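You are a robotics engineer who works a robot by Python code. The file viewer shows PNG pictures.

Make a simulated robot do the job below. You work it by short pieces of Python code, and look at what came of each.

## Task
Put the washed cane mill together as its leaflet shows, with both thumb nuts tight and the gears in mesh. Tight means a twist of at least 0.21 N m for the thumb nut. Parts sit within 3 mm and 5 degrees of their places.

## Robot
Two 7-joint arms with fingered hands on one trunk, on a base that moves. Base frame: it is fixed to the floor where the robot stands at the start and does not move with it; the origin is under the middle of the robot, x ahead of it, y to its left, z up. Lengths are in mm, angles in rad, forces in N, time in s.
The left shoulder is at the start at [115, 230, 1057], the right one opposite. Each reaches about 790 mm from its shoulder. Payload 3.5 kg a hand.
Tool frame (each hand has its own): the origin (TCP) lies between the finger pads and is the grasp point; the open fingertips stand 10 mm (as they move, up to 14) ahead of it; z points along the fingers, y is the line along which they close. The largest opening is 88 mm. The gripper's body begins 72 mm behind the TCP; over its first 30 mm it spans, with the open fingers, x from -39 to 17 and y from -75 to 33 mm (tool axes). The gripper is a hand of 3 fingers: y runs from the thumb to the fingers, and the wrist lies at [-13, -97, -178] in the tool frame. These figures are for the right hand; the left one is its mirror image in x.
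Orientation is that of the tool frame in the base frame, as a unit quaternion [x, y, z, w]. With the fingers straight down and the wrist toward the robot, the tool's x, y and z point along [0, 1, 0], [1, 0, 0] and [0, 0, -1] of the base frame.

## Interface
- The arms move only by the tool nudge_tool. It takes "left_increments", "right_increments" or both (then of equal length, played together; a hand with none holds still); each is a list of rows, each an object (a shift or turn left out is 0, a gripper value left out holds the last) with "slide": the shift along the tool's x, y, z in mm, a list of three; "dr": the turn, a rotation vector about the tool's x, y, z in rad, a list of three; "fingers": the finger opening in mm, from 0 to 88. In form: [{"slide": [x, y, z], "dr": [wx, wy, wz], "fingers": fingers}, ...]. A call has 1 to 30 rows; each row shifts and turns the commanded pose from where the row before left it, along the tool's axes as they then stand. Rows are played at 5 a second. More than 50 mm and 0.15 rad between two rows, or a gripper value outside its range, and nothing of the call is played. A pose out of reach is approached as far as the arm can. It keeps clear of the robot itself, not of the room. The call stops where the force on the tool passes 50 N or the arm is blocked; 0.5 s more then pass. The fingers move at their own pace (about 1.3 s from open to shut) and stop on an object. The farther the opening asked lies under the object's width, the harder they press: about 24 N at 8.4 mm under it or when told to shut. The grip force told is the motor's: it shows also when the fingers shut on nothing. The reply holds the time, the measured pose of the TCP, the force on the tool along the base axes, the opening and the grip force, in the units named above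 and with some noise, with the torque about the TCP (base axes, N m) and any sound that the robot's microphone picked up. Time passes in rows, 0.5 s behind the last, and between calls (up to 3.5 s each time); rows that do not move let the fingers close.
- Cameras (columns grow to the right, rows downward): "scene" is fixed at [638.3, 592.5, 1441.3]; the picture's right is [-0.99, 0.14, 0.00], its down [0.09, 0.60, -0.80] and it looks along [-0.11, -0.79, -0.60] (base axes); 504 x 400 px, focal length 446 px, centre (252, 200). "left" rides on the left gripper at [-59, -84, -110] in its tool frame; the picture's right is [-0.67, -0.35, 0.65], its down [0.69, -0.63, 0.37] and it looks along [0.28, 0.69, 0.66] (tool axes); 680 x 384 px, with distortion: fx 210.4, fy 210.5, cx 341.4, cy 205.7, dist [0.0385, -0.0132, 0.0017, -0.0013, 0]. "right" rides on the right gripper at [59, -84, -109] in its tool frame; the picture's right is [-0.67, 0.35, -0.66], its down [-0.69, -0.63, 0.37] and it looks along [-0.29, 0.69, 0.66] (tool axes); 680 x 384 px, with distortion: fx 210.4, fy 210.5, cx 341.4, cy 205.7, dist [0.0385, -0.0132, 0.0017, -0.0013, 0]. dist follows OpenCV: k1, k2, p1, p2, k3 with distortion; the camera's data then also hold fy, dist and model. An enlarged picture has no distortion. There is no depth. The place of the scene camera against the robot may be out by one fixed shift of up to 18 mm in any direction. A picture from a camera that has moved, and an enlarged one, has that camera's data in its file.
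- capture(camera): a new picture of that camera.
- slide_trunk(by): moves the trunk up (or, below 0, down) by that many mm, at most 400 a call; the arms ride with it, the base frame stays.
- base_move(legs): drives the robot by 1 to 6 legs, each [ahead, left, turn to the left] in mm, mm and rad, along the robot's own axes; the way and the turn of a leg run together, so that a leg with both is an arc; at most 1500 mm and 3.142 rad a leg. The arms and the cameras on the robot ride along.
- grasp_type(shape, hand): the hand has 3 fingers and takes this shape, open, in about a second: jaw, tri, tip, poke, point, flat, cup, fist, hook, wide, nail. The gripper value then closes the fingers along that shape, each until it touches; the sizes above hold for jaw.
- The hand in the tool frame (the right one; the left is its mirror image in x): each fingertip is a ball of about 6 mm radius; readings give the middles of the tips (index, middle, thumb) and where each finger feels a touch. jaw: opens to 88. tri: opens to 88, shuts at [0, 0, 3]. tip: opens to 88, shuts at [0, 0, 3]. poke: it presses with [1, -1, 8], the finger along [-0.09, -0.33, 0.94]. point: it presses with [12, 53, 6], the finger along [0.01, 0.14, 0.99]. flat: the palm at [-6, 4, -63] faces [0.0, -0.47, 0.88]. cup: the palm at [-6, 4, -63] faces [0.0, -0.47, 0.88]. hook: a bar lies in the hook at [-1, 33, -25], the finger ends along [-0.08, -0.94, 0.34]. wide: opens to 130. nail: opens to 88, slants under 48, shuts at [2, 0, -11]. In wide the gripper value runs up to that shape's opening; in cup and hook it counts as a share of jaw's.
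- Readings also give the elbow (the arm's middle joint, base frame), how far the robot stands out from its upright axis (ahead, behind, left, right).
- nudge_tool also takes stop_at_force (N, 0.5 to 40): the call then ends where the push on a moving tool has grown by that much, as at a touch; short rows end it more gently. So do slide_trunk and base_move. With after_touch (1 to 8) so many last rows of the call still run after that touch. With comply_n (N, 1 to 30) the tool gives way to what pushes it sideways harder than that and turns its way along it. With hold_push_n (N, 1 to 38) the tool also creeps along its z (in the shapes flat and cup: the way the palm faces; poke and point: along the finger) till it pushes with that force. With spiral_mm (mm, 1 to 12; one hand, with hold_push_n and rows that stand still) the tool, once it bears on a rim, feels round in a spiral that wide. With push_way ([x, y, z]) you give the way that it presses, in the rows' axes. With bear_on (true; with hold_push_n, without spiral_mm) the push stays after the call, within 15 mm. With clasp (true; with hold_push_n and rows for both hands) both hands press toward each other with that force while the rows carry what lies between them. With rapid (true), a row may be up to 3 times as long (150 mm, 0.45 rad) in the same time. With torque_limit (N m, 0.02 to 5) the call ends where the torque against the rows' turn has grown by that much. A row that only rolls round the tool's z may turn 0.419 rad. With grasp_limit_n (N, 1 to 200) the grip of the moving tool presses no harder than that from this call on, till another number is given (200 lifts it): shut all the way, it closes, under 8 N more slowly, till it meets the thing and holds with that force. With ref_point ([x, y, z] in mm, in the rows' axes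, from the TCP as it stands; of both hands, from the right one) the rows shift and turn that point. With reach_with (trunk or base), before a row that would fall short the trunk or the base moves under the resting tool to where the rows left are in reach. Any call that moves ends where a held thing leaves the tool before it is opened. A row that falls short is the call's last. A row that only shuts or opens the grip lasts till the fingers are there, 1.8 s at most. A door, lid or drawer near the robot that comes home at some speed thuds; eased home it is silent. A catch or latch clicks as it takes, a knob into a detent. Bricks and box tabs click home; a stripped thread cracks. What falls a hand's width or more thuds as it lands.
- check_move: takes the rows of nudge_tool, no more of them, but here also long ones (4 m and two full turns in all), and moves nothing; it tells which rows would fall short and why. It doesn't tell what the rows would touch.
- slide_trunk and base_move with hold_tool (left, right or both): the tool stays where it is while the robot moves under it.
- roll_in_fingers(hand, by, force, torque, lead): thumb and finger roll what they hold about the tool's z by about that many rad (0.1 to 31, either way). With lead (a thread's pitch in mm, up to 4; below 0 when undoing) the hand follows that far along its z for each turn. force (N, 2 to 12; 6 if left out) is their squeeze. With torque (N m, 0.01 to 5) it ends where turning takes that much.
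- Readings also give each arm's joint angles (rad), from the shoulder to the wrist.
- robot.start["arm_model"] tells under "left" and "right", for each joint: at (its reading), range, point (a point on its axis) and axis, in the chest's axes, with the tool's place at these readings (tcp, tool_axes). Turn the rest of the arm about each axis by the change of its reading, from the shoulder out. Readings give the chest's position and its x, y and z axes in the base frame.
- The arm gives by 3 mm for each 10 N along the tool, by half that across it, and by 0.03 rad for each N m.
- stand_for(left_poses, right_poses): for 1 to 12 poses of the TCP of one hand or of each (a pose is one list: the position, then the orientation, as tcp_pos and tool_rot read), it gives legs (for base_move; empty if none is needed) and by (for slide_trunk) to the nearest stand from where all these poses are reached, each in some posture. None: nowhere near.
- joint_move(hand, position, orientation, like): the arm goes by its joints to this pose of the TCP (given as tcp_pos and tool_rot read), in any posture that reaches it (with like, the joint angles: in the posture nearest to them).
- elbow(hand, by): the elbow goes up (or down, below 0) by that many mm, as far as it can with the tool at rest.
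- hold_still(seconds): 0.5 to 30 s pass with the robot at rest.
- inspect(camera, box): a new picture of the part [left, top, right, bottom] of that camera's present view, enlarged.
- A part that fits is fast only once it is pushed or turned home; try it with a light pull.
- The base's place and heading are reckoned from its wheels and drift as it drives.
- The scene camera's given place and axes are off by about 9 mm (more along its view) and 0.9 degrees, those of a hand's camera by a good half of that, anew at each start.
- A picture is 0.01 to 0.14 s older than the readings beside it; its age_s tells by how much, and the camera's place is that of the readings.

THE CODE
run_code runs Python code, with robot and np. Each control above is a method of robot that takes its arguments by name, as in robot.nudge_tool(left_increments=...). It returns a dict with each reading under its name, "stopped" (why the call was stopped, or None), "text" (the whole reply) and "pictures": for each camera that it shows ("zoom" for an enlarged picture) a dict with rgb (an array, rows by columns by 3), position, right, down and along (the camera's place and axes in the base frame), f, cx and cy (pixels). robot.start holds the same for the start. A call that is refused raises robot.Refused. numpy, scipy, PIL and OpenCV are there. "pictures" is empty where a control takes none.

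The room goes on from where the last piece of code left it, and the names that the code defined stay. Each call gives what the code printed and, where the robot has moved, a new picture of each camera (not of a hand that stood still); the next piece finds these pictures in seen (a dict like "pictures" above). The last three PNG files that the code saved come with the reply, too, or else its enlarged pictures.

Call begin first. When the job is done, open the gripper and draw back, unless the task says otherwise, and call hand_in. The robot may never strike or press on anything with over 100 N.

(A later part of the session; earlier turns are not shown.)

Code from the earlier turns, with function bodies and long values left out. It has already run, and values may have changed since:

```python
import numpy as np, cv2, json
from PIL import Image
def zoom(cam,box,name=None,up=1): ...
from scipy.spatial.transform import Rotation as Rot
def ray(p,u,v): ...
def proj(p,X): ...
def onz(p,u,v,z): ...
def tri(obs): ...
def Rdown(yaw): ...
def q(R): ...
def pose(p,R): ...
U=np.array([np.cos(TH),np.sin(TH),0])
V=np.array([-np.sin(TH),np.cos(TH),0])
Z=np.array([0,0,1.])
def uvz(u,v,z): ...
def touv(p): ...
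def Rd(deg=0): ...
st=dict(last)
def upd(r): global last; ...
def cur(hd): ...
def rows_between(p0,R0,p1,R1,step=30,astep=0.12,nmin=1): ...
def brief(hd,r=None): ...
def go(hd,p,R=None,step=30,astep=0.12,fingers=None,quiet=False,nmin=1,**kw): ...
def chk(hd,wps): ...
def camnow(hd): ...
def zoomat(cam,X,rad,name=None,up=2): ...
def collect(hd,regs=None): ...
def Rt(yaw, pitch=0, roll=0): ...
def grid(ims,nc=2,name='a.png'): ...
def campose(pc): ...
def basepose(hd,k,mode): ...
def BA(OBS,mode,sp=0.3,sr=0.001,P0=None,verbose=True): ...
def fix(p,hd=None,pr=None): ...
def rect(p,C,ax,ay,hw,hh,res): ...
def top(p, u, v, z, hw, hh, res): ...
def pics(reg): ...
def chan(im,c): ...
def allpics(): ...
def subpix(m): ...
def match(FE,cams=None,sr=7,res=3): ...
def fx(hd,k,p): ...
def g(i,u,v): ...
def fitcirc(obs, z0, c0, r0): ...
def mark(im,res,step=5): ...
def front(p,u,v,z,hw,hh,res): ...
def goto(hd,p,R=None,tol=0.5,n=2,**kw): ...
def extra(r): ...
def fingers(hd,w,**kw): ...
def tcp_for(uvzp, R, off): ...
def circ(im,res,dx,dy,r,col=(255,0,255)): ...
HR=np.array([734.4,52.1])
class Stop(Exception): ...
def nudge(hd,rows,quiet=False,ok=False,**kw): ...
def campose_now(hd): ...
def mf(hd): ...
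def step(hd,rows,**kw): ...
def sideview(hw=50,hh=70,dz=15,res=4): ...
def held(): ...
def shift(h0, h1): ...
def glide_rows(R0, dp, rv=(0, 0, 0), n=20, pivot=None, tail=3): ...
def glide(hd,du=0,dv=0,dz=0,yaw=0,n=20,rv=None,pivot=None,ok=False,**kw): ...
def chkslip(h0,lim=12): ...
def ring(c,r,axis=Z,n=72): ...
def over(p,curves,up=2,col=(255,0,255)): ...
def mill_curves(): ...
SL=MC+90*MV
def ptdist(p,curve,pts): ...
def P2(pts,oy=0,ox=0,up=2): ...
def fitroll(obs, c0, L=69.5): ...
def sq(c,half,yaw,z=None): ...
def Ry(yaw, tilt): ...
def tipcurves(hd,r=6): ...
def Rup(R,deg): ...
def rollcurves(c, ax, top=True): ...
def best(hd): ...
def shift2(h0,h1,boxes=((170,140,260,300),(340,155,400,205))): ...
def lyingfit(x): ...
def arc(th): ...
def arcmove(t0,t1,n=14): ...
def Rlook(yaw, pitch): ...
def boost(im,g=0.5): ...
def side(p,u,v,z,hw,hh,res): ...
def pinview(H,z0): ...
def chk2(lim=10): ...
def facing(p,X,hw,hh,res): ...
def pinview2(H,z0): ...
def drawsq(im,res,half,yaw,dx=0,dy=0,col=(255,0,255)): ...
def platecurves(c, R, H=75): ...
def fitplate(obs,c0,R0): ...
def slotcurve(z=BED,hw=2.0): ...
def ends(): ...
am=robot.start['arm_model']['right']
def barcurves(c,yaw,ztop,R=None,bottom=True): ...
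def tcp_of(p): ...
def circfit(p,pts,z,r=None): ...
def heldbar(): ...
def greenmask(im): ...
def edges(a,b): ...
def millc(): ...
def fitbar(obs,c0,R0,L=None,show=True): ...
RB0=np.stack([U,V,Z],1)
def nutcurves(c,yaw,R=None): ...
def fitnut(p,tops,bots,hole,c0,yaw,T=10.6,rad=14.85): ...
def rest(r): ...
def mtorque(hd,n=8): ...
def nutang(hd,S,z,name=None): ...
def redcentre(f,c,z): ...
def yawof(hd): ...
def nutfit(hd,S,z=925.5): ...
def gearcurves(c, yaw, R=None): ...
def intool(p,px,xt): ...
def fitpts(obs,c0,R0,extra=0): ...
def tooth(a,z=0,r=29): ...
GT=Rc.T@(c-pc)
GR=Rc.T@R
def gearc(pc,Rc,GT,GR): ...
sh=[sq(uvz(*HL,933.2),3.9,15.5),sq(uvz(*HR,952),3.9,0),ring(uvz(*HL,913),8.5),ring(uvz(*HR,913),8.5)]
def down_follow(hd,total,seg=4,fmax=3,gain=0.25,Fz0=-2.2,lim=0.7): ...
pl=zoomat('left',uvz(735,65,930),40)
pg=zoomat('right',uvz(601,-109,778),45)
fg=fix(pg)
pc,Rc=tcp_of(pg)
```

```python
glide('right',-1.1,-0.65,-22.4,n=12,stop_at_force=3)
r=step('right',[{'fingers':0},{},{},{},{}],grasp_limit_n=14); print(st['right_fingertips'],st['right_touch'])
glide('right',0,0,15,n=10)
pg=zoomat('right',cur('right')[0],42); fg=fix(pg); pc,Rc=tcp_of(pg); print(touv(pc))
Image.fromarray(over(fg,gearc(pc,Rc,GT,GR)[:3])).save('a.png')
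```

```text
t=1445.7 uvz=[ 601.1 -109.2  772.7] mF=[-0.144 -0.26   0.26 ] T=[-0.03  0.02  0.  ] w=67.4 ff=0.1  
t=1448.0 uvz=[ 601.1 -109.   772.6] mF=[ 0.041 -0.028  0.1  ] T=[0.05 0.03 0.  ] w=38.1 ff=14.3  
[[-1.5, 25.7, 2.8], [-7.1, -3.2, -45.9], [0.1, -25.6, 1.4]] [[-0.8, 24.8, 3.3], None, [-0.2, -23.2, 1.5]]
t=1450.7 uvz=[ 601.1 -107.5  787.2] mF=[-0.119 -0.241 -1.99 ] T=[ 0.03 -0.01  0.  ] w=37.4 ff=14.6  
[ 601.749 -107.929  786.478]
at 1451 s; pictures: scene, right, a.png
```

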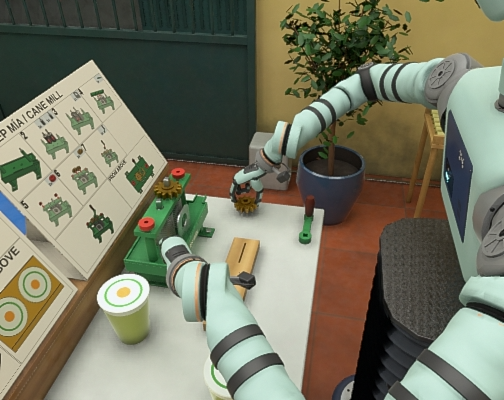

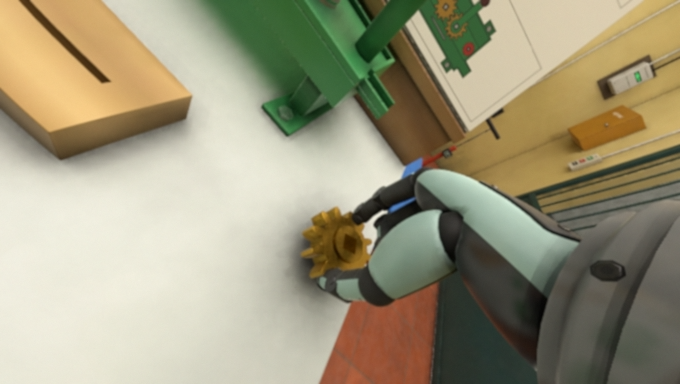

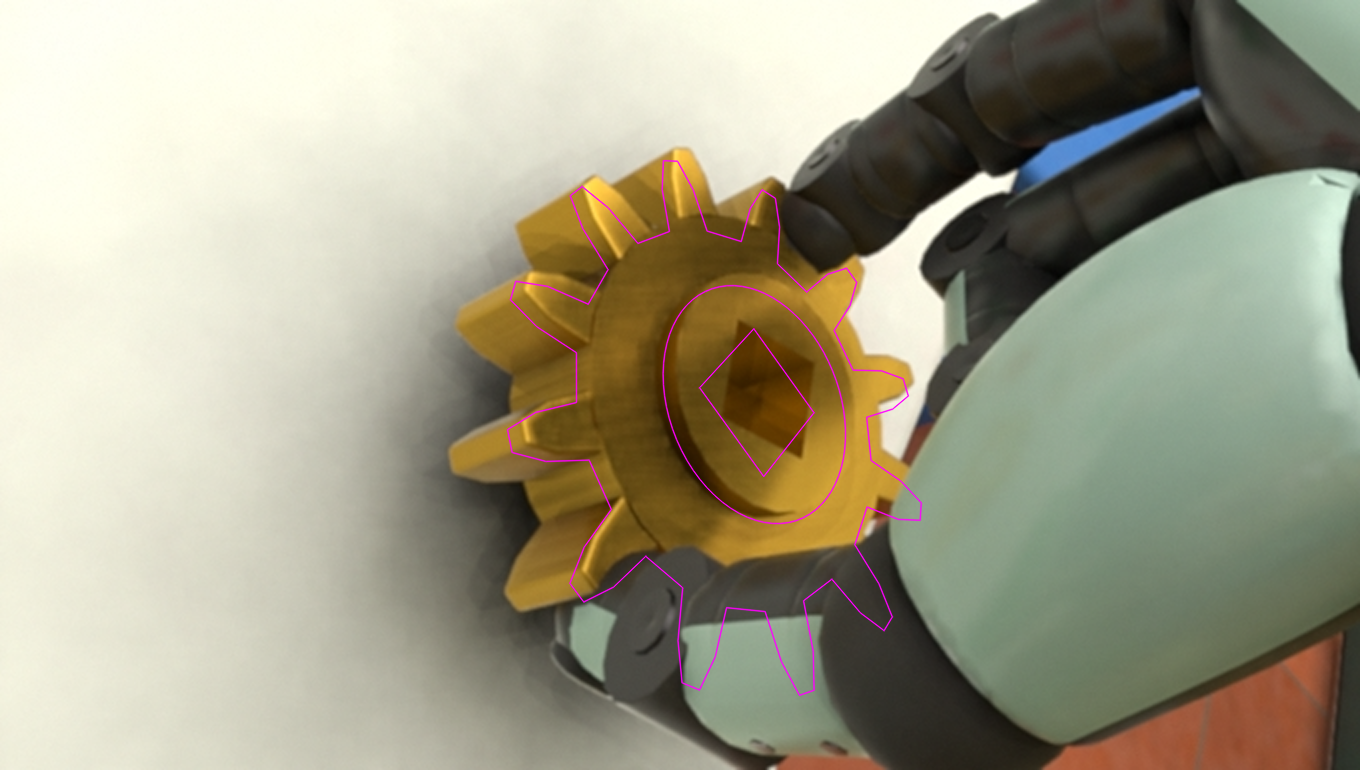

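```python
obs=[(fg,tooth(a),q) for a,q in((0,(773,180)),(30,(684,150)),(60,(590,181)),(90,(528,282)),(120,(525,428)),(150,(586,577)),(-60,(911,375)))]
obs+=[(fg,tooth(a,-14),q) for a,q in((60,(518,227)),(90,(458,321)),(120,(451,458)),(150,(512,600)))]
obs+=[(fg,(i*5.72,j*5.72,4),q) for (i,j),q in(((1,1),(738,320)),((1,-1),(813,362)),((-1,-1),(801,457)),((-1,1),(724,418)))]
c,R=fitpts(obs,pc+3*Z,Rot.from_rotvec(Z*np.radians(17.5)).as_matrix()@RB0); GT2=Rc.T@(c-pc); GR2=Rc.T@R; print('in tool',GT2.round(2))
glide('right',0,20,80,n=14)
glide('right',45,190,100,n=27)
p0=touv(cur('right')[0])
glide('right',735.3-p0[0],105.5-p0[1],0,yaw=-2,n=16,stop_at_force=5); brief('right')
pg=zoomat('right',uvz(735,95,945),60); fg=fix(pg); pc,Rc=tcp_of(pg); print(touv(pc))
pl=zoomat('left',uvz(735,95,945),42); fl=fix(pl)
ga=gearcurves(uvz(*HR,928.5),0)[:1]
Image.fromarray(over(fg,gearc(pc,Rc,GT2,GR2)+sh+ga+[ring(uvz(*SL,925.5),4.35)])).save('a.png'); Image.fromarray(over(fl,gearc(pc,Rc,GT2,GR2)[1:]+sh)).save('b.png')
print(touv(pc+Rc@GT2),touv((Rc@GR2)[:,2]))
```

```text
c [ 603.29 -108.9   789.87] yaw 18.2 normal [0.006 0.026 1.   ] res [ 2.8  1.3 -0.8  0.4  0.1  0.4  0.4 -0.6  0.4  0.5  2.5 -0.1  0.4 -1.   0.5 -0.9 -0.7  0.  -0.3  1.6 -0.9 -0.4 -0.5 -0.5  0.1  0.4 -0.   0.4 -1.7 -1.3]
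in tool [-1.05  1.47 -3.4 ]
t=1454.2 uvz=[600.2 -89.3 867.1] mF=[-0.203  0.163 -2.52 ] T=[ 0.02 -0.02 -0.01] w=37.4 ff=14.2  
t=1460.4 uvz=[645.4 101.5 966.1] mF=[ 0.198 -0.334 -1.68 ] T=[-0.    0.01 -0.01] w=37.1 ff=14.2  
t=1465.5 uvz=[734.5 104.5 967.8] mF=[ 0.022  0.06  -2.38 ] T=[0.01 0.03 0.03] w=36.5 ff=14.4  
t=1465.5 right uvz=[734.5 104.5 967.8] yaw=1.0 tilt=[-0.4 -0.4] F=[-0.6 -0.  -3. ] T=[0.01 0.03 0.03] w=36.5 ff=14.4 stop=None
[735.021 107.529 966.764]
[736.536 106.521 970.156] [0.005 0.027 1.   ]
at 1466 s; pictures: scene, right, a.png, b.png
```

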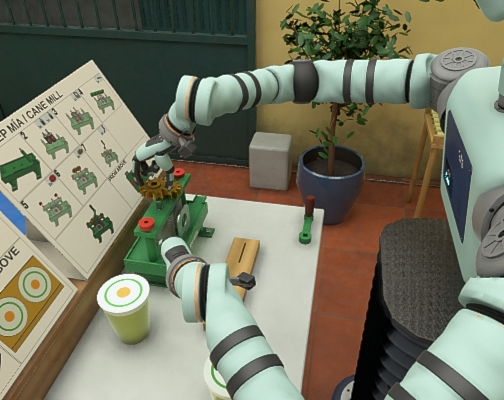

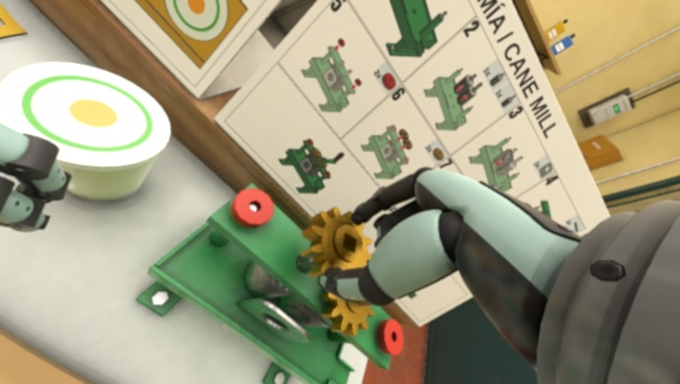

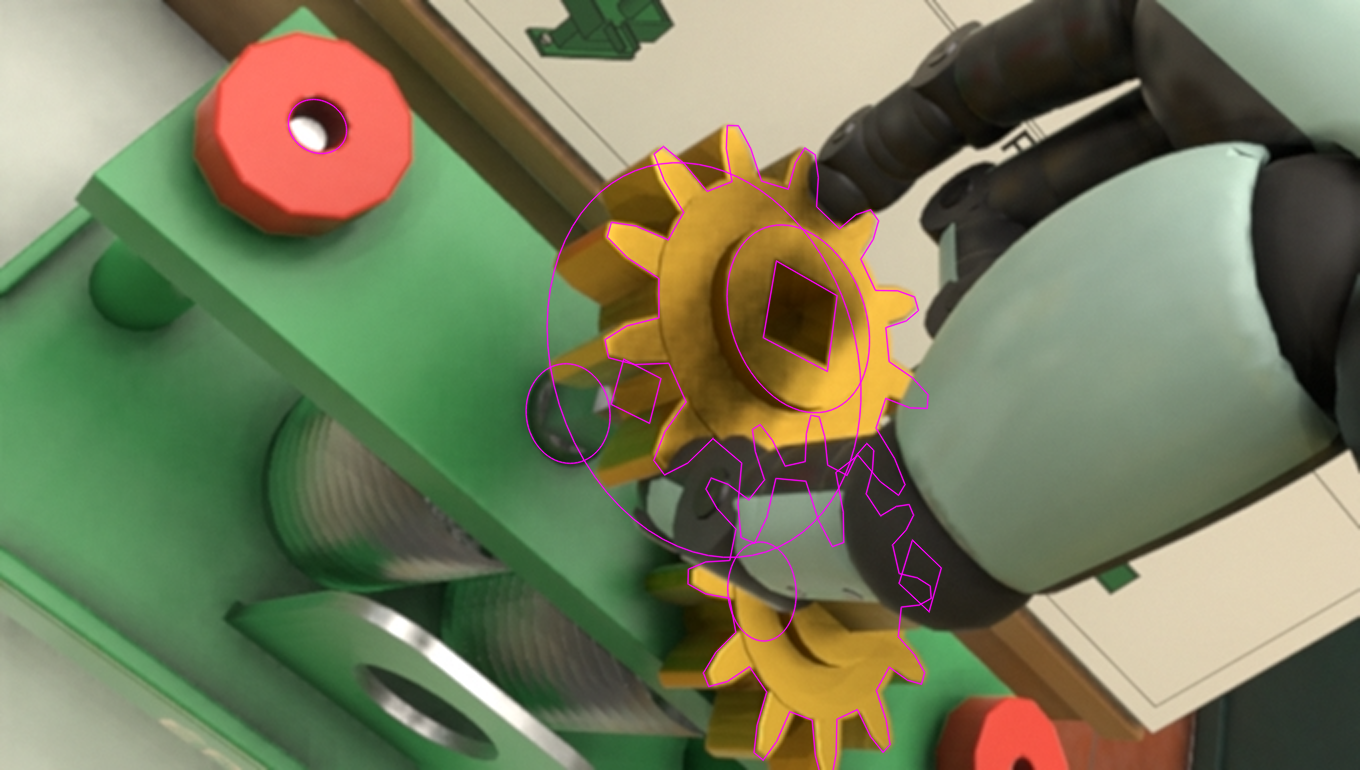

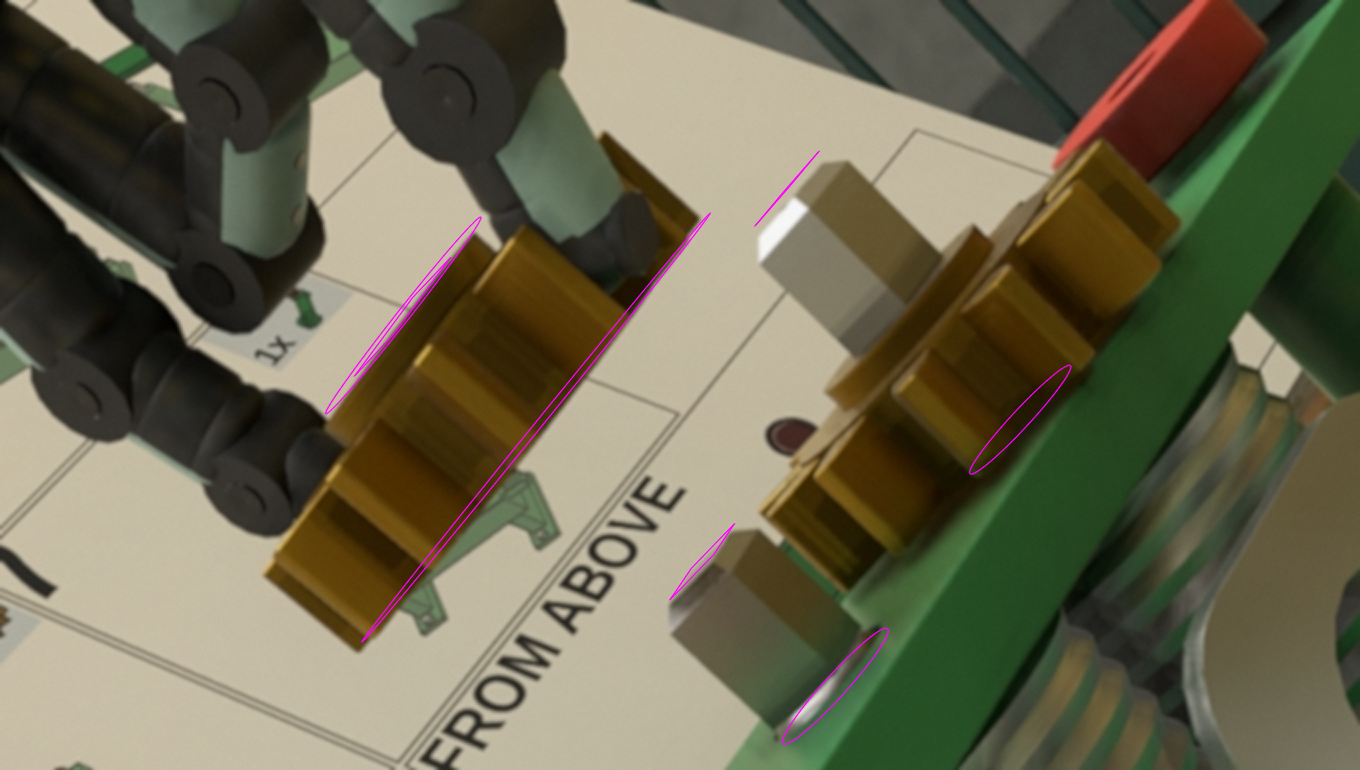

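```python
c=pc+Rc@GT2; R=Rc@GR2; cb=c-14*R[:,2]
n=touv(R[:,2]); gy=np.degrees(np.arctan2(touv(R[:,0])[1],touv(R[:,0])[0])); print(gy)
glide('right',-1.2,-2.2,-19.5,rv=n[1]*U-n[0]*V+np.radians(15.3-gy)*Z,pivot=Rc.T@(cb-pc),n=12,stop_at_force=3)
pg=zoomat('right',uvz(735,95,940),60); fg=fix(pg); pc,Rc=tcp_of(pg); print(touv(pc))
pl=zoomat('left',uvz(735,95,935),36); fl=fix(pl)
Image.fromarray(over(fg,gearc(pc,Rc,GT2,GR2)[:3]+ga+[ring(uvz(*SL,925.5),4.35)])).save('a.png'); Image.fromarray(over(fl,[])).save('b.png')
print(touv(pc+Rc@GT2),touv((Rc@GR2)[:,2]))
```

```text
16.74518334681178
t=1468.7 uvz=[733.6 104.2 946.5] mF=[-0.195  0.293 -1.97 ] T=[-0.04  0.04  0.  ] w=36.5 ff=13.9  
[734.242 106.725 948.525]
[735.707 105.596 951.901] [-0.001  0.002  1.   ]
at 1469 s; pictures: scene, right, a.png, b.png
```

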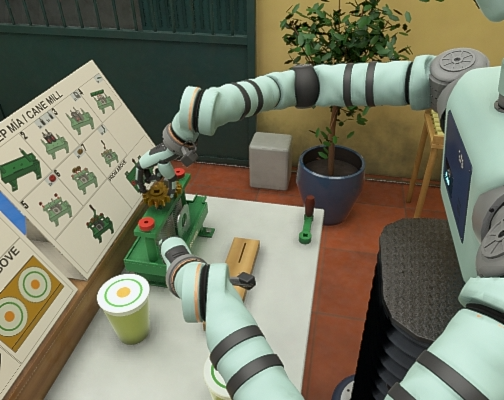

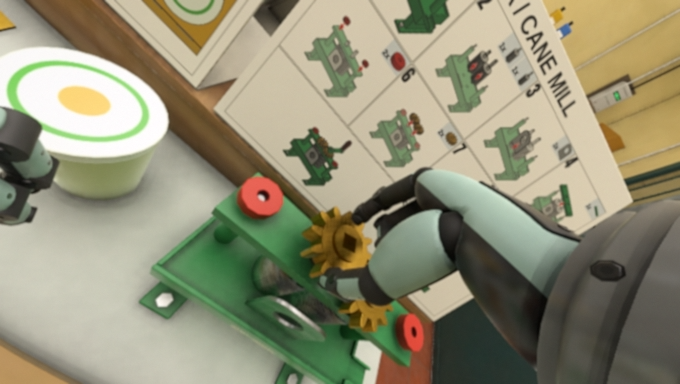

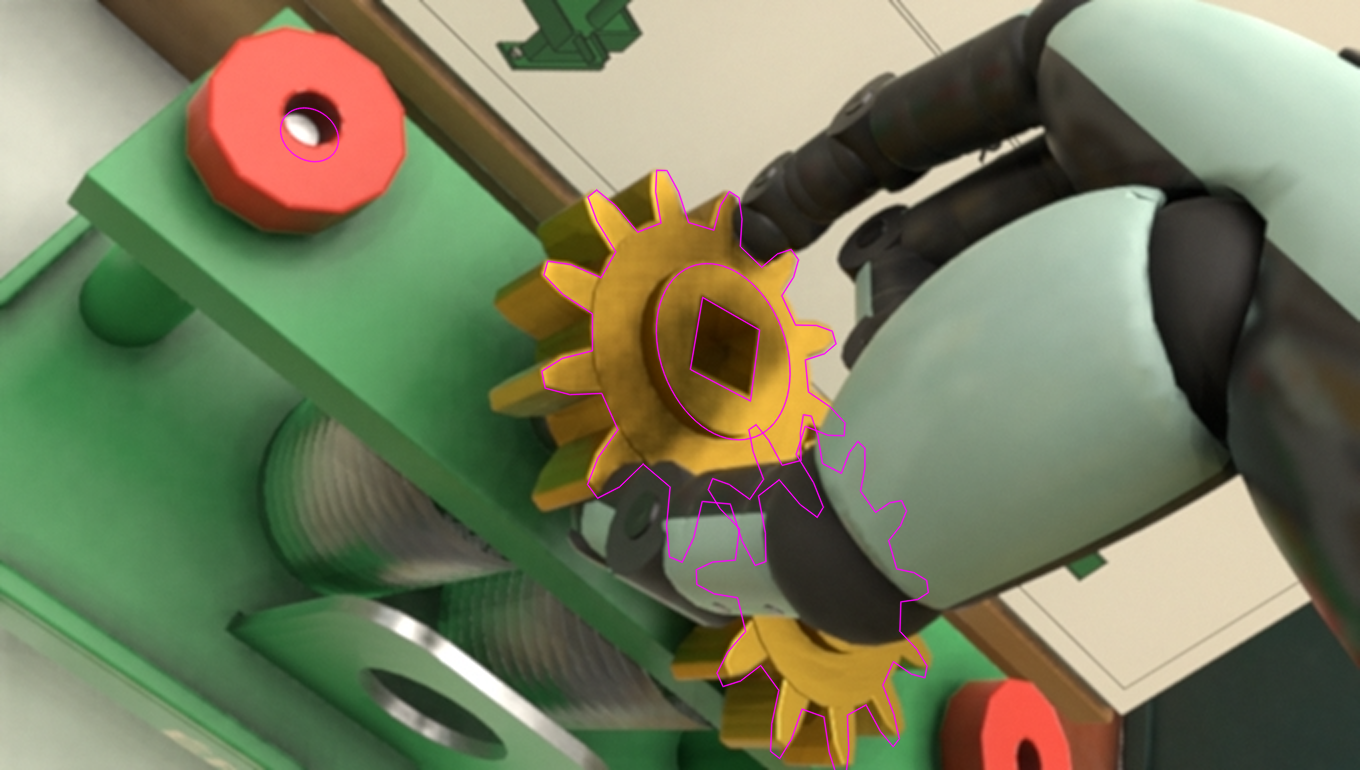

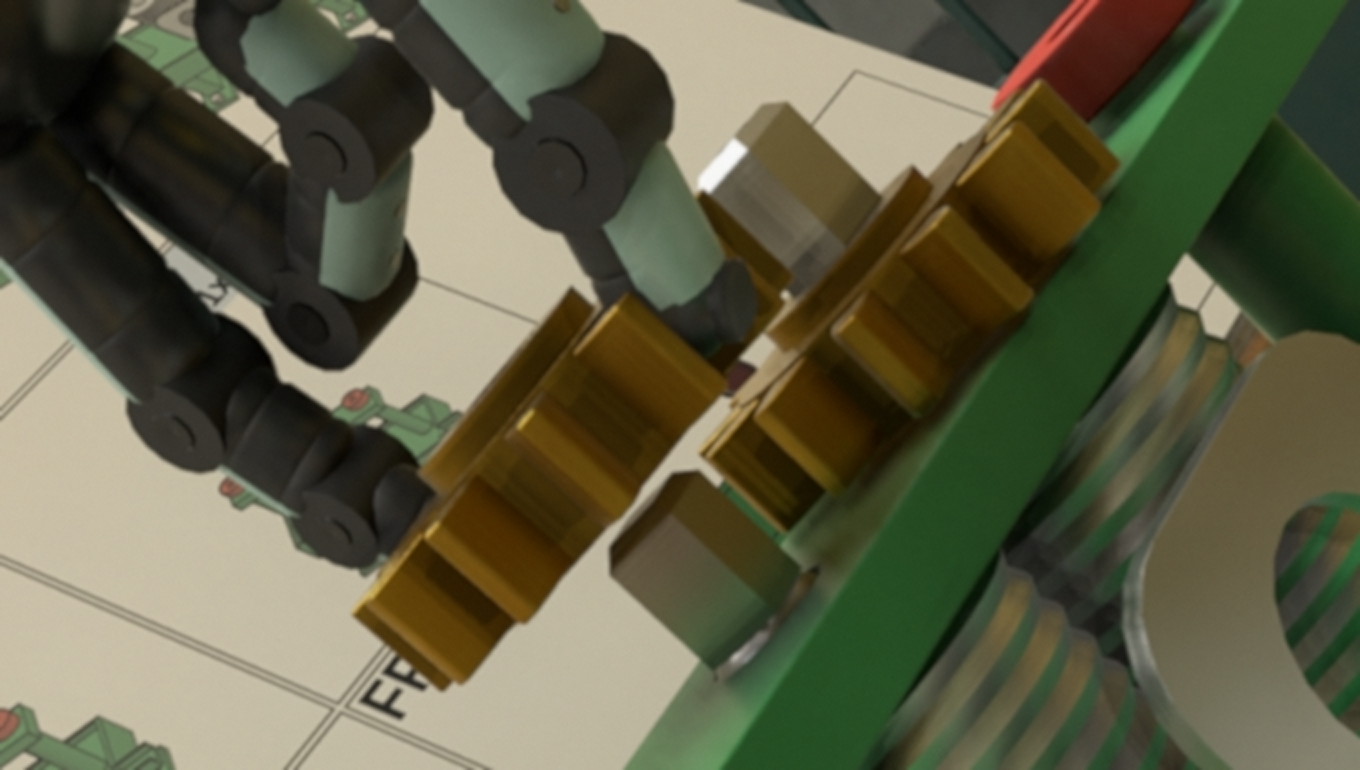

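```python
def down_follow(hd,total,seg=4,fmax=3,gain=0.25,lim=0.7,maxstuck=2):
    z0=cur(hd)[0][2]; stuck=0
    for i in range(20):
        left=total-(z0-cur(hd)[0][2])
        if left<0.4: break
        zb=cur(hd)[0][2]
        n=int(np.ceil(min(seg,left)/0.6))
        r=step(hd,[{'slide':[float(x) for x in cur(hd)[1].T@uvz(0,0,-min(seg,left)/n)]}]*n+[{}]*3,stop_at_force=fmax)
        stp=r['stopped']
        if stp: upd(robot.hold_still(seconds=0.5)); print('    F',mf(hd))
        F=mf(hd)
        stuck=stuck+1 if (stp and zb-cur(hd)[0][2]<0.8) else 0
        if stuck>=maxstuck: print('blocked'); return False
        if np.hypot(F[0],F[1])>0.9:
            s=np.clip(F[:2]*gain,-lim,lim); step(hd,[{'slide':[float(x) for x in cur(hd)[1].T@uvz(s[0],s[1],0)]},{},{}])
    return True
down_follow('right',24)
pl=zoomat('left',uvz(735,90,928),36); Image.fromarray(over(pl,[])).save('b.png')
pg=zoomat('right',uvz(735,90,930),55); fg=fix(pg); pc,Rc=tcp_of(pg); Image.fromarray(over(fg,gearc(pc,Rc,GT2,GR2)[:1])).save('a.png')
```

```text
t=1470.9 uvz=[733.4 104.3 943.3] mF=[ 0.022 -0.5   -1.35 ] T=[ 0.01 -0.01  0.04] w=36.4 ff=13.9  
t=1473.1 uvz=[734.  103.5 939.8] mF=[-2.023 -1.164 -2.1  ] T=[-0.02  0.03  0.01] w=35.9 ff=13.6  
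t=1473.8 uvz=[733.7 103.5 939.4] mF=[ 0.054 -1.059 -2.2  ] T=[-0.02  0.   -0.03] w=36.0 ff=13.7  
t=1476.0 uvz=[733.6 102.4 935.2] mF=[ 2.132 -0.616 -1.44 ] T=[ 0.   -0.07 -0.01] w=36.1 ff=14.3  
t=1476.7 uvz=[734.  102.4 934.7] mF=[ 0.375 -1.256 -2.55 ] T=[-0.02  0.03 -0.03] w=36.0 ff=14.2  
t=1478.9 uvz=[733.1 104.2 930.8] mF=[-1.319 -1.431 -1.09 ] T=[-0.02  0.   -0.01] w=36.2 ff=13.9  
t=1479.6 uvz=[732.7 104.1 930.4] mF=[ 0.254 -1.244 -1.66 ] T=[-0.01  0.05  0.02] w=36.3 ff=13.7  
t=1481.8 uvz=[732.8 103.7 926.2] mF=[-0.162 -1.449 -1.   ] T=[ 0.03  0.02 -0.05] w=36.4 ff=14.1  
t=1482.5 uvz=[732.8 103.7 926.2] mF=[-0.623 -0.994 -0.77 ] T=[ 0.03  0.01 -0.03] w=36.4 ff=14.3  
t=1484.1 uvz=[733.  103.2 926.1] mF=None T=[ 0.   -0.01  0.02] w=36.4 ff=14.0 stopped in row 5 (right hand): the force on the tool changed by as much as was asked; the commanded pose now lies on the row's line, as far along as the tool got 
    F [-0.605  0.692  0.11 ]
t=1485.2 uvz=[732.6 103.3 926.2] mF=[ 0.344 -0.358 -0.99 ] T=[ 0.03  0.   -0.01] w=36.4 ff=13.9  
t=1487.0 uvz=[732.8 103.7 926.1] mF=None T=[0.01 0.03 0.  ] w=36.1 ff=14.4 stopped in row 6 (right hand): the force on the tool changed by as much as was asked; the commanded pose now lies on the row's line, as far along as the tool got 
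    F [-0.583 -1.265 -0.07 ]
blocked
at 1487 s; pictures: scene, right, b.png, a.png
```

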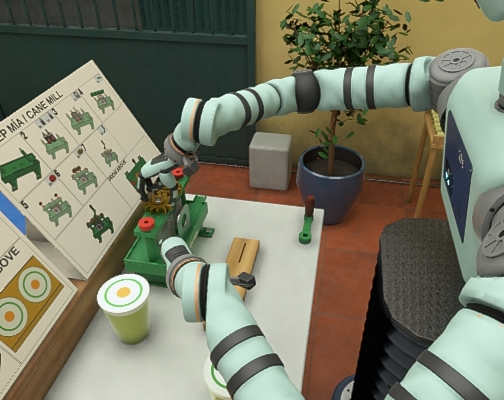

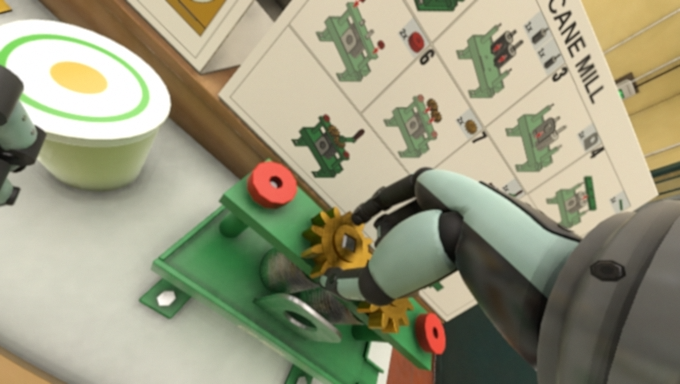

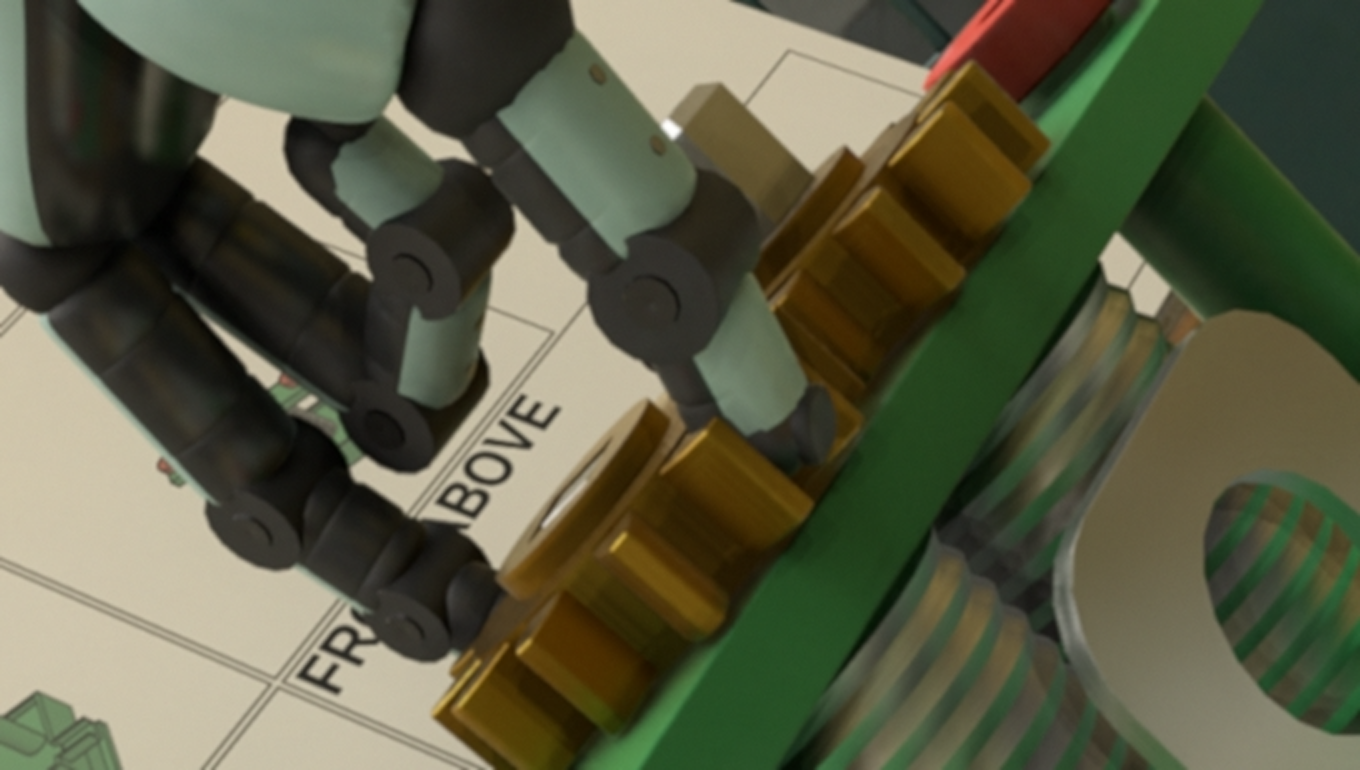

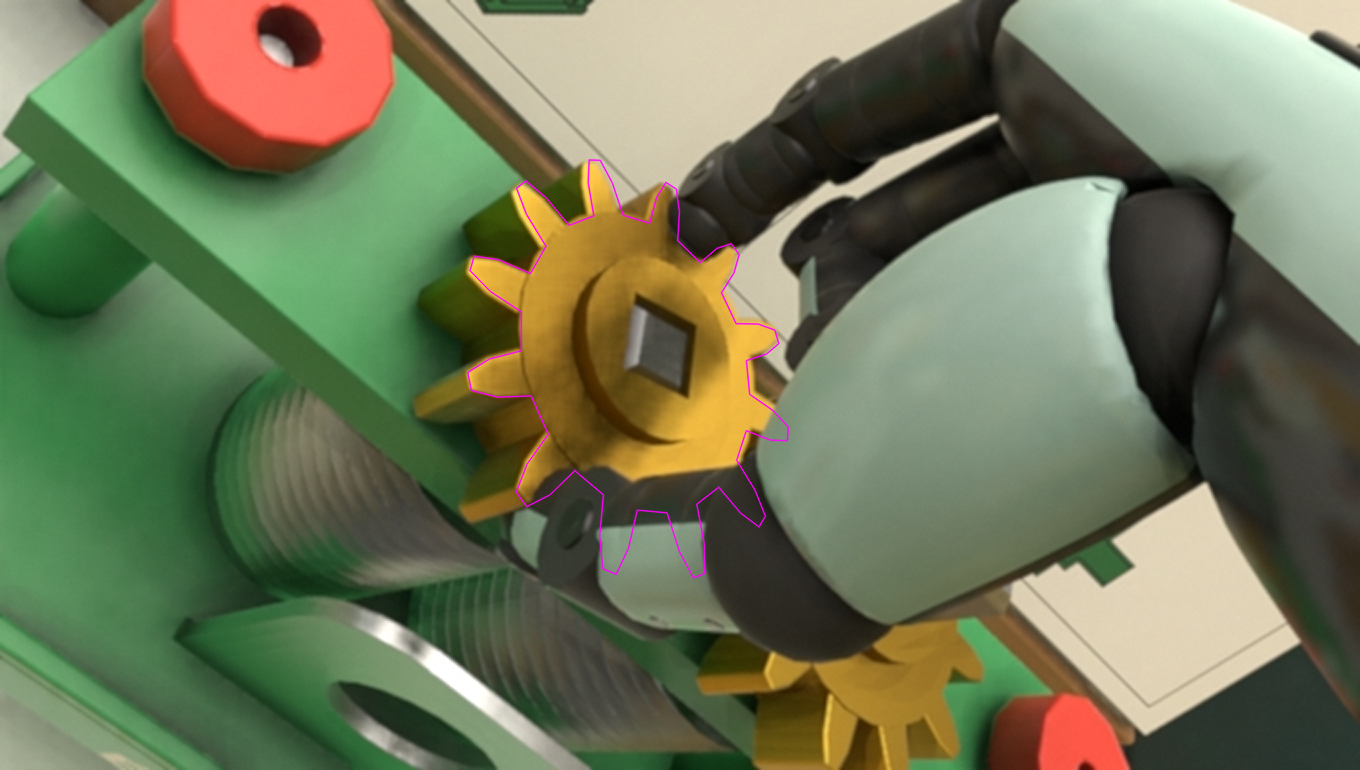

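```python
r=step('right',[{'fingers':48},{},{}],grasp_limit_n=200)
r=step('right',[{'slide':[0,0,-1],'fingers':58}]+[{'slide':[0,0,-1.5]}]*3+[{}]*2)
glide('right',0,0,60,n=10,stop_at_force=4)
glide('right',15,-55,0,yaw=10,n=10,stop_at_force=4)
pl=zoomat('left',uvz(735,78,928),50); Image.fromarray(over(pl,[])).save('b.png')
pg=zoomat('right',uvz(735,78,930),60); fg=fix(pg)
Image.fromarray(mark(top(fg,735,78,928.7,62,38,10),10,5)).save('a.png')
```

```text
t=1489.2 uvz=[733.  104.1 926. ] mF=[-0.003 -0.455 -0.23 ] T=[-0.01 -0.    0.05] w=47.9 ff=0.0  
t=1490.5 uvz=[732.9 103.4 932.3] mF=[-0.296  0.28   0.48 ] T=[ 0.03  0.02 -0.01] w=59.4 ff=0.0  
t=1494.1 uvz=[735.6 104.1 991.9] mF=[0.429 0.199 0.16 ] T=[ 0.   -0.01  0.02] w=59.4 ff=0.0  
t=1497.6 uvz=[747.7  48.  990.3] mF=[-0.42  -0.132  0.22 ] T=[-0.01  0.01 -0.01] w=59.4 ff=0.0
at 1498 s; pictures: scene, right, b.png, a.png
```

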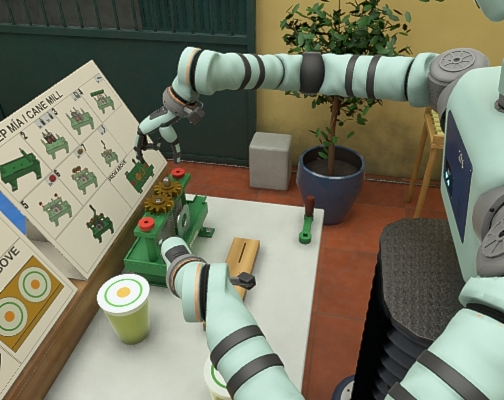

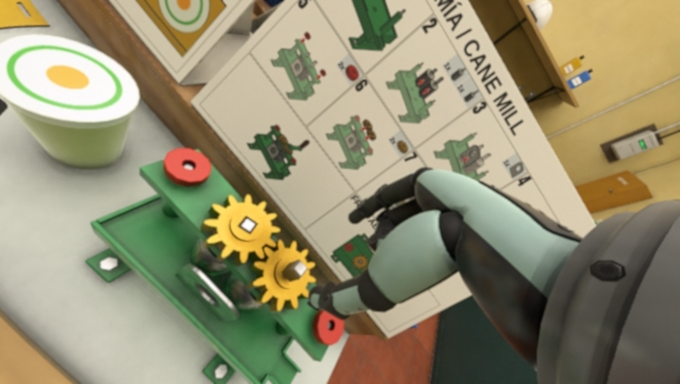

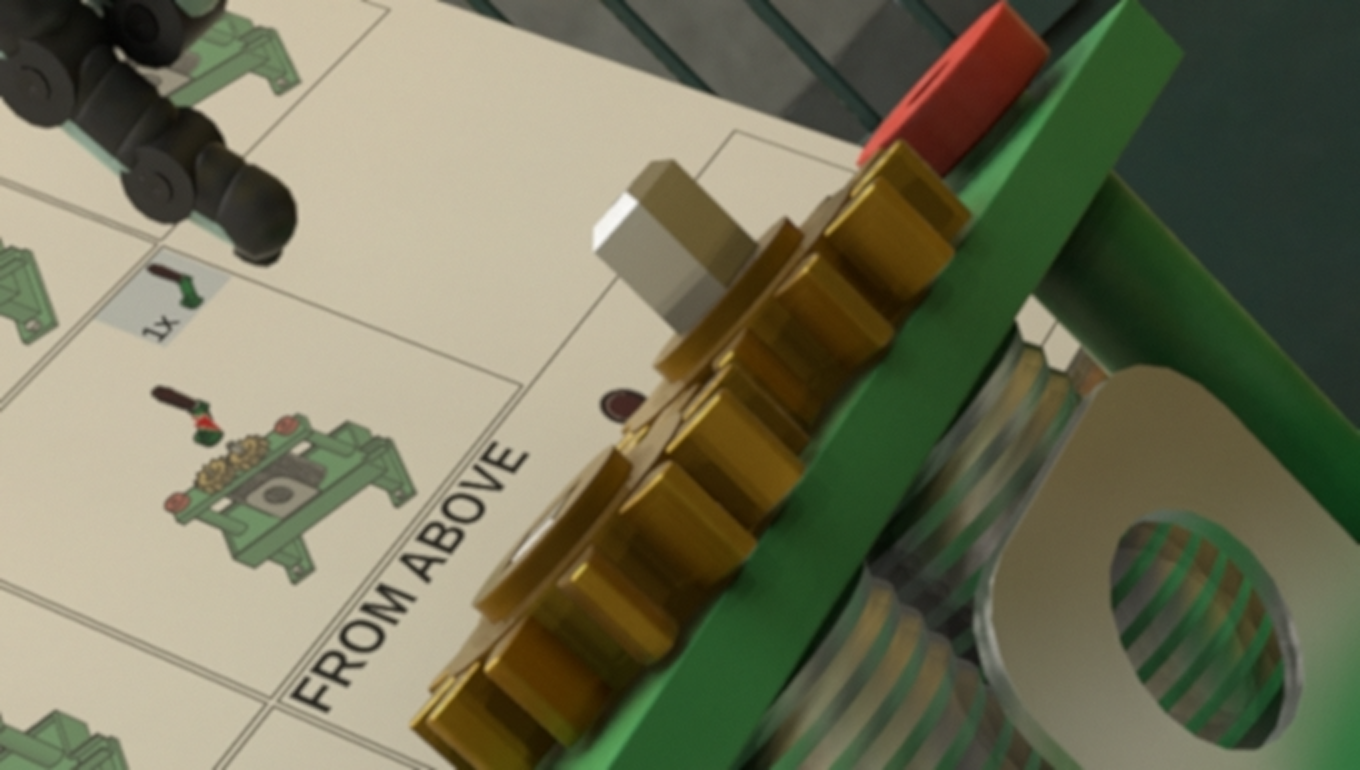

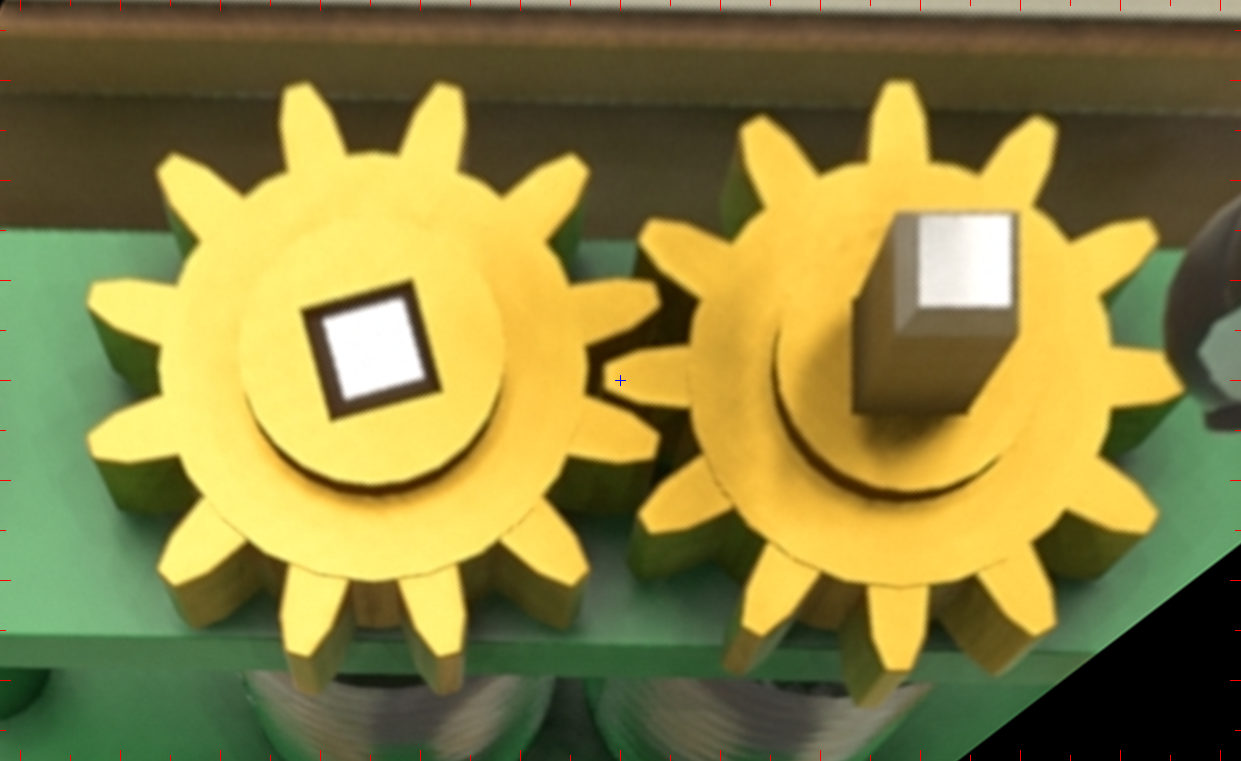

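```python
go('right',uvz(600,-40,985),Rt(0),stop_at_force=8)
r=upd(robot.grasp_type(shape='tri',hand='right'))
step('right',[{'fingers':45},{}])
chk('right',[(uvz(480,-60,900),Rt(0))])
chk('right',[(uvz(480,-50,900),Rt(-4)),(uvz(433,-55,860),Rt(-4)),(uvz(433,-55,772),Rt(-4))])
print(touv(st['chest position']) if 'chest position' in st else None, st.get('trunk travel left (down, up)'))
pl=zoomat('left',uvz(432,-65,800),65)
if pl is not None: Image.fromarray(over(pl,[])).save('b.png')
```

```text
t=1504.9 right uvz=[601.  -39.6 986.5] yaw=0.1 tilt=[0.3 0.1] F=[ 0.2 -0.6 -0.1] T=[-0.01 -0.   -0.01] w=59.4 ff=0.0 stop=None
t=1507.4 uvz=[601.  -40.  985.6] mF=[ 0.016 -0.016  0.12 ] T=[0.02 0.01 0.01] w=44.7 ff=0.1  
right hand would fall short: row 1 (row 1: joint 4 at its end (1 is at the shoulder); short by 32.0 mm and 0.0 rad; another posture of the arm reaches the last pose; with reach_with the robot looks for a place from which the rows are in reach)
right fingertips at the last pose, as now bent (base frame): [[463.0, -213.0, 897.0], [458.0, -227.0, 896.0], [407.0, -201.0, 898.0]]
right hand would fall short: row 1, 2, 3 (row 1: joint 4 at its end (1 is at the shoulder); short by 32.0 mm and 0.017 rad; another posture of the arm reaches the last pose; with reach_with the robot looks for a place from which the rows are in reach)
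right fingertips at the last pose, as now bent (base frame): [[419.0, -195.0, 769.0], [414.0, -208.0, 769.0], [364.0, -179.0, 770.0]]
[ 125.332  150.394 1129.6  ] [-207.0, 247.0]
at 1507 s; pictures: scene, right, b.png
```

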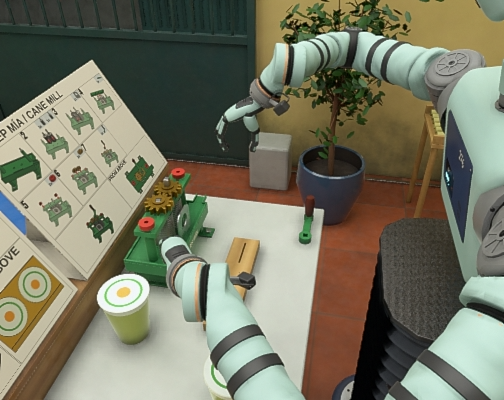

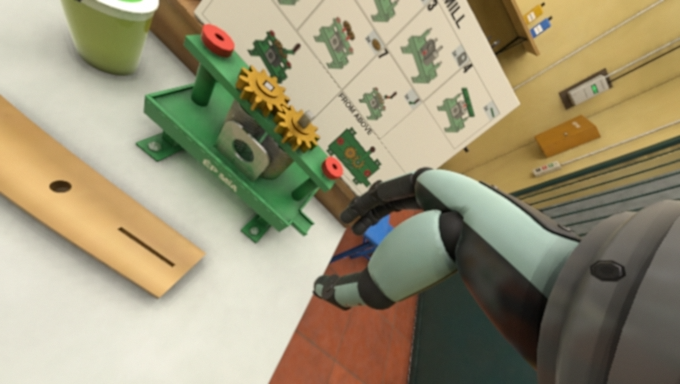

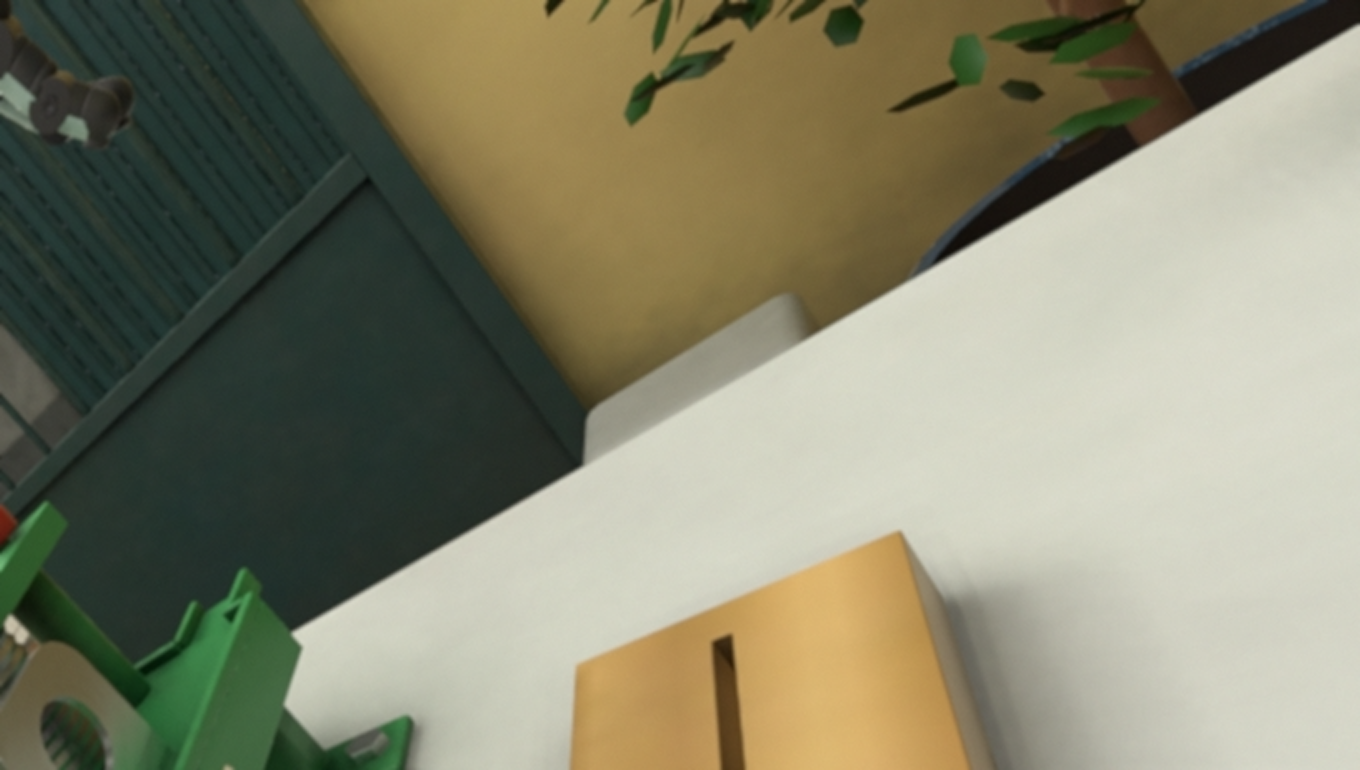

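```python
def pose(p,R): return [float(x) for x in p]+[float(x) for x in Rot.from_matrix(R).as_quat()]
for ps in ([(uvz(433,-55,860),Rt(-4)),(uvz(433,-55,772),Rt(-4))],
           [(uvz(433,-55,800),Rt(-4)),(uvz(433,-55,772),Rt(-4))],
           [(uvz(433,-55,860),Rt(-4)),(uvz(433,-55,772),Rt(-4)),(uvz(770,52,975),Rt(89)),(uvz(770,52,940),Rt(89))],
           [(uvz(770,52,975),Rt(89)),(uvz(770,52,940),Rt(89))]):
    r=robot.stand_for(right_poses=[pose(*q) for q in ps]); print(r['text'][:400])
print(am['point'],am['axis'],am['at'],am['tcp'],am['tool_axes'],am['slides'])
print(st['chest axes'])
```

```text
legs: []
by: 100.0
legs: []
by: 100.0
legs: [[150.0, 225.0, 0.0], [0.0, 0.0, 0.262]]
by: -100.0
legs: [[75.0, 0.0, 0.0], [0.0, 0.0, 0.262]]
by: 0.0
[[35.7, -172.2, 0.5], [53.8, -231.3, 27.4], [71.9, -313.1, 61.3], [122.0, -491.7, 165.5], [145.8, -440.9, 243.4], [178.2, -293.4, 365.8], [222.5, -293.5, 333.2]] [[-0.0013, -0.9551, 0.2962], [0.4109, -0.2706, -0.8706], [0.2001, -0.9049, 0.3757], [-0.9404, -0.0698, 0.3329], [0.1666, 0.7588, 0.6296], [0.9097, 0.1331, 0.3933], [0.8059, -0.001, -0.592]] [1.99055, 1.64794, -0.71733, 2.00067, 2.58204, -2.28202, 1.72613] [322.1, -280.9, 223.3] [[0.001, 1.0, -0.0003], [0.9578, -0.0009, 0.2874], [0.2874, -0.0006, -0.9578]] [False, False, False, False, False, False, False]
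[[0.9334, -0.3188, -0.1646], [0.3232, 0.9463, 0.0], [0.1558, -0.0532, 0.9864]]
at 1507 s; pictures: scene
```

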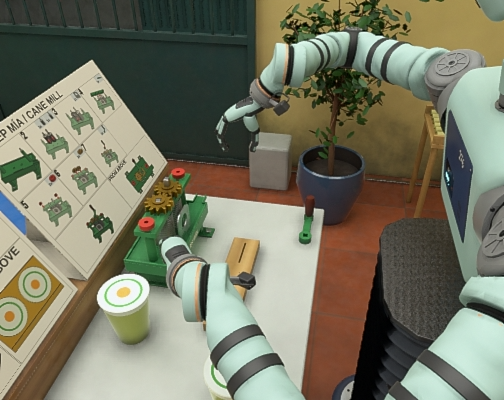

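```python
for y in (89,75,60):
    a=np.radians(y-90)
    for g in (30,):
        P=uvz(HR[0]+g*np.cos(a),HR[1]+g*np.sin(a),0)
        print(y,g); chk('right',[(uvz(680,20,985),Rt(y*0.7)),(P+Z*975,Rt(y)),(P+Z*940,Rt(y))])
```

```text
89 30
every row is in reach
right fingertips at the last pose, as now bent (base frame): [[742.0, -169.0, 936.0], [755.0, -173.0, 936.0], [729.0, -225.0, 937.0]]
75 30
every row is in reach
right fingertips at the last pose, as now bent (base frame): [[746.0, -177.0, 936.0], [757.0, -184.0, 936.0], [720.0, -228.0, 937.0]]
60 30
every row is in reach
right fingertips at the last pose, as now bent (base frame): [[747.0, -186.0, 936.0], [756.0, -197.0, 936.0], [709.0, -229.0, 937.0]]
at 1507 s; pictures: scene
```

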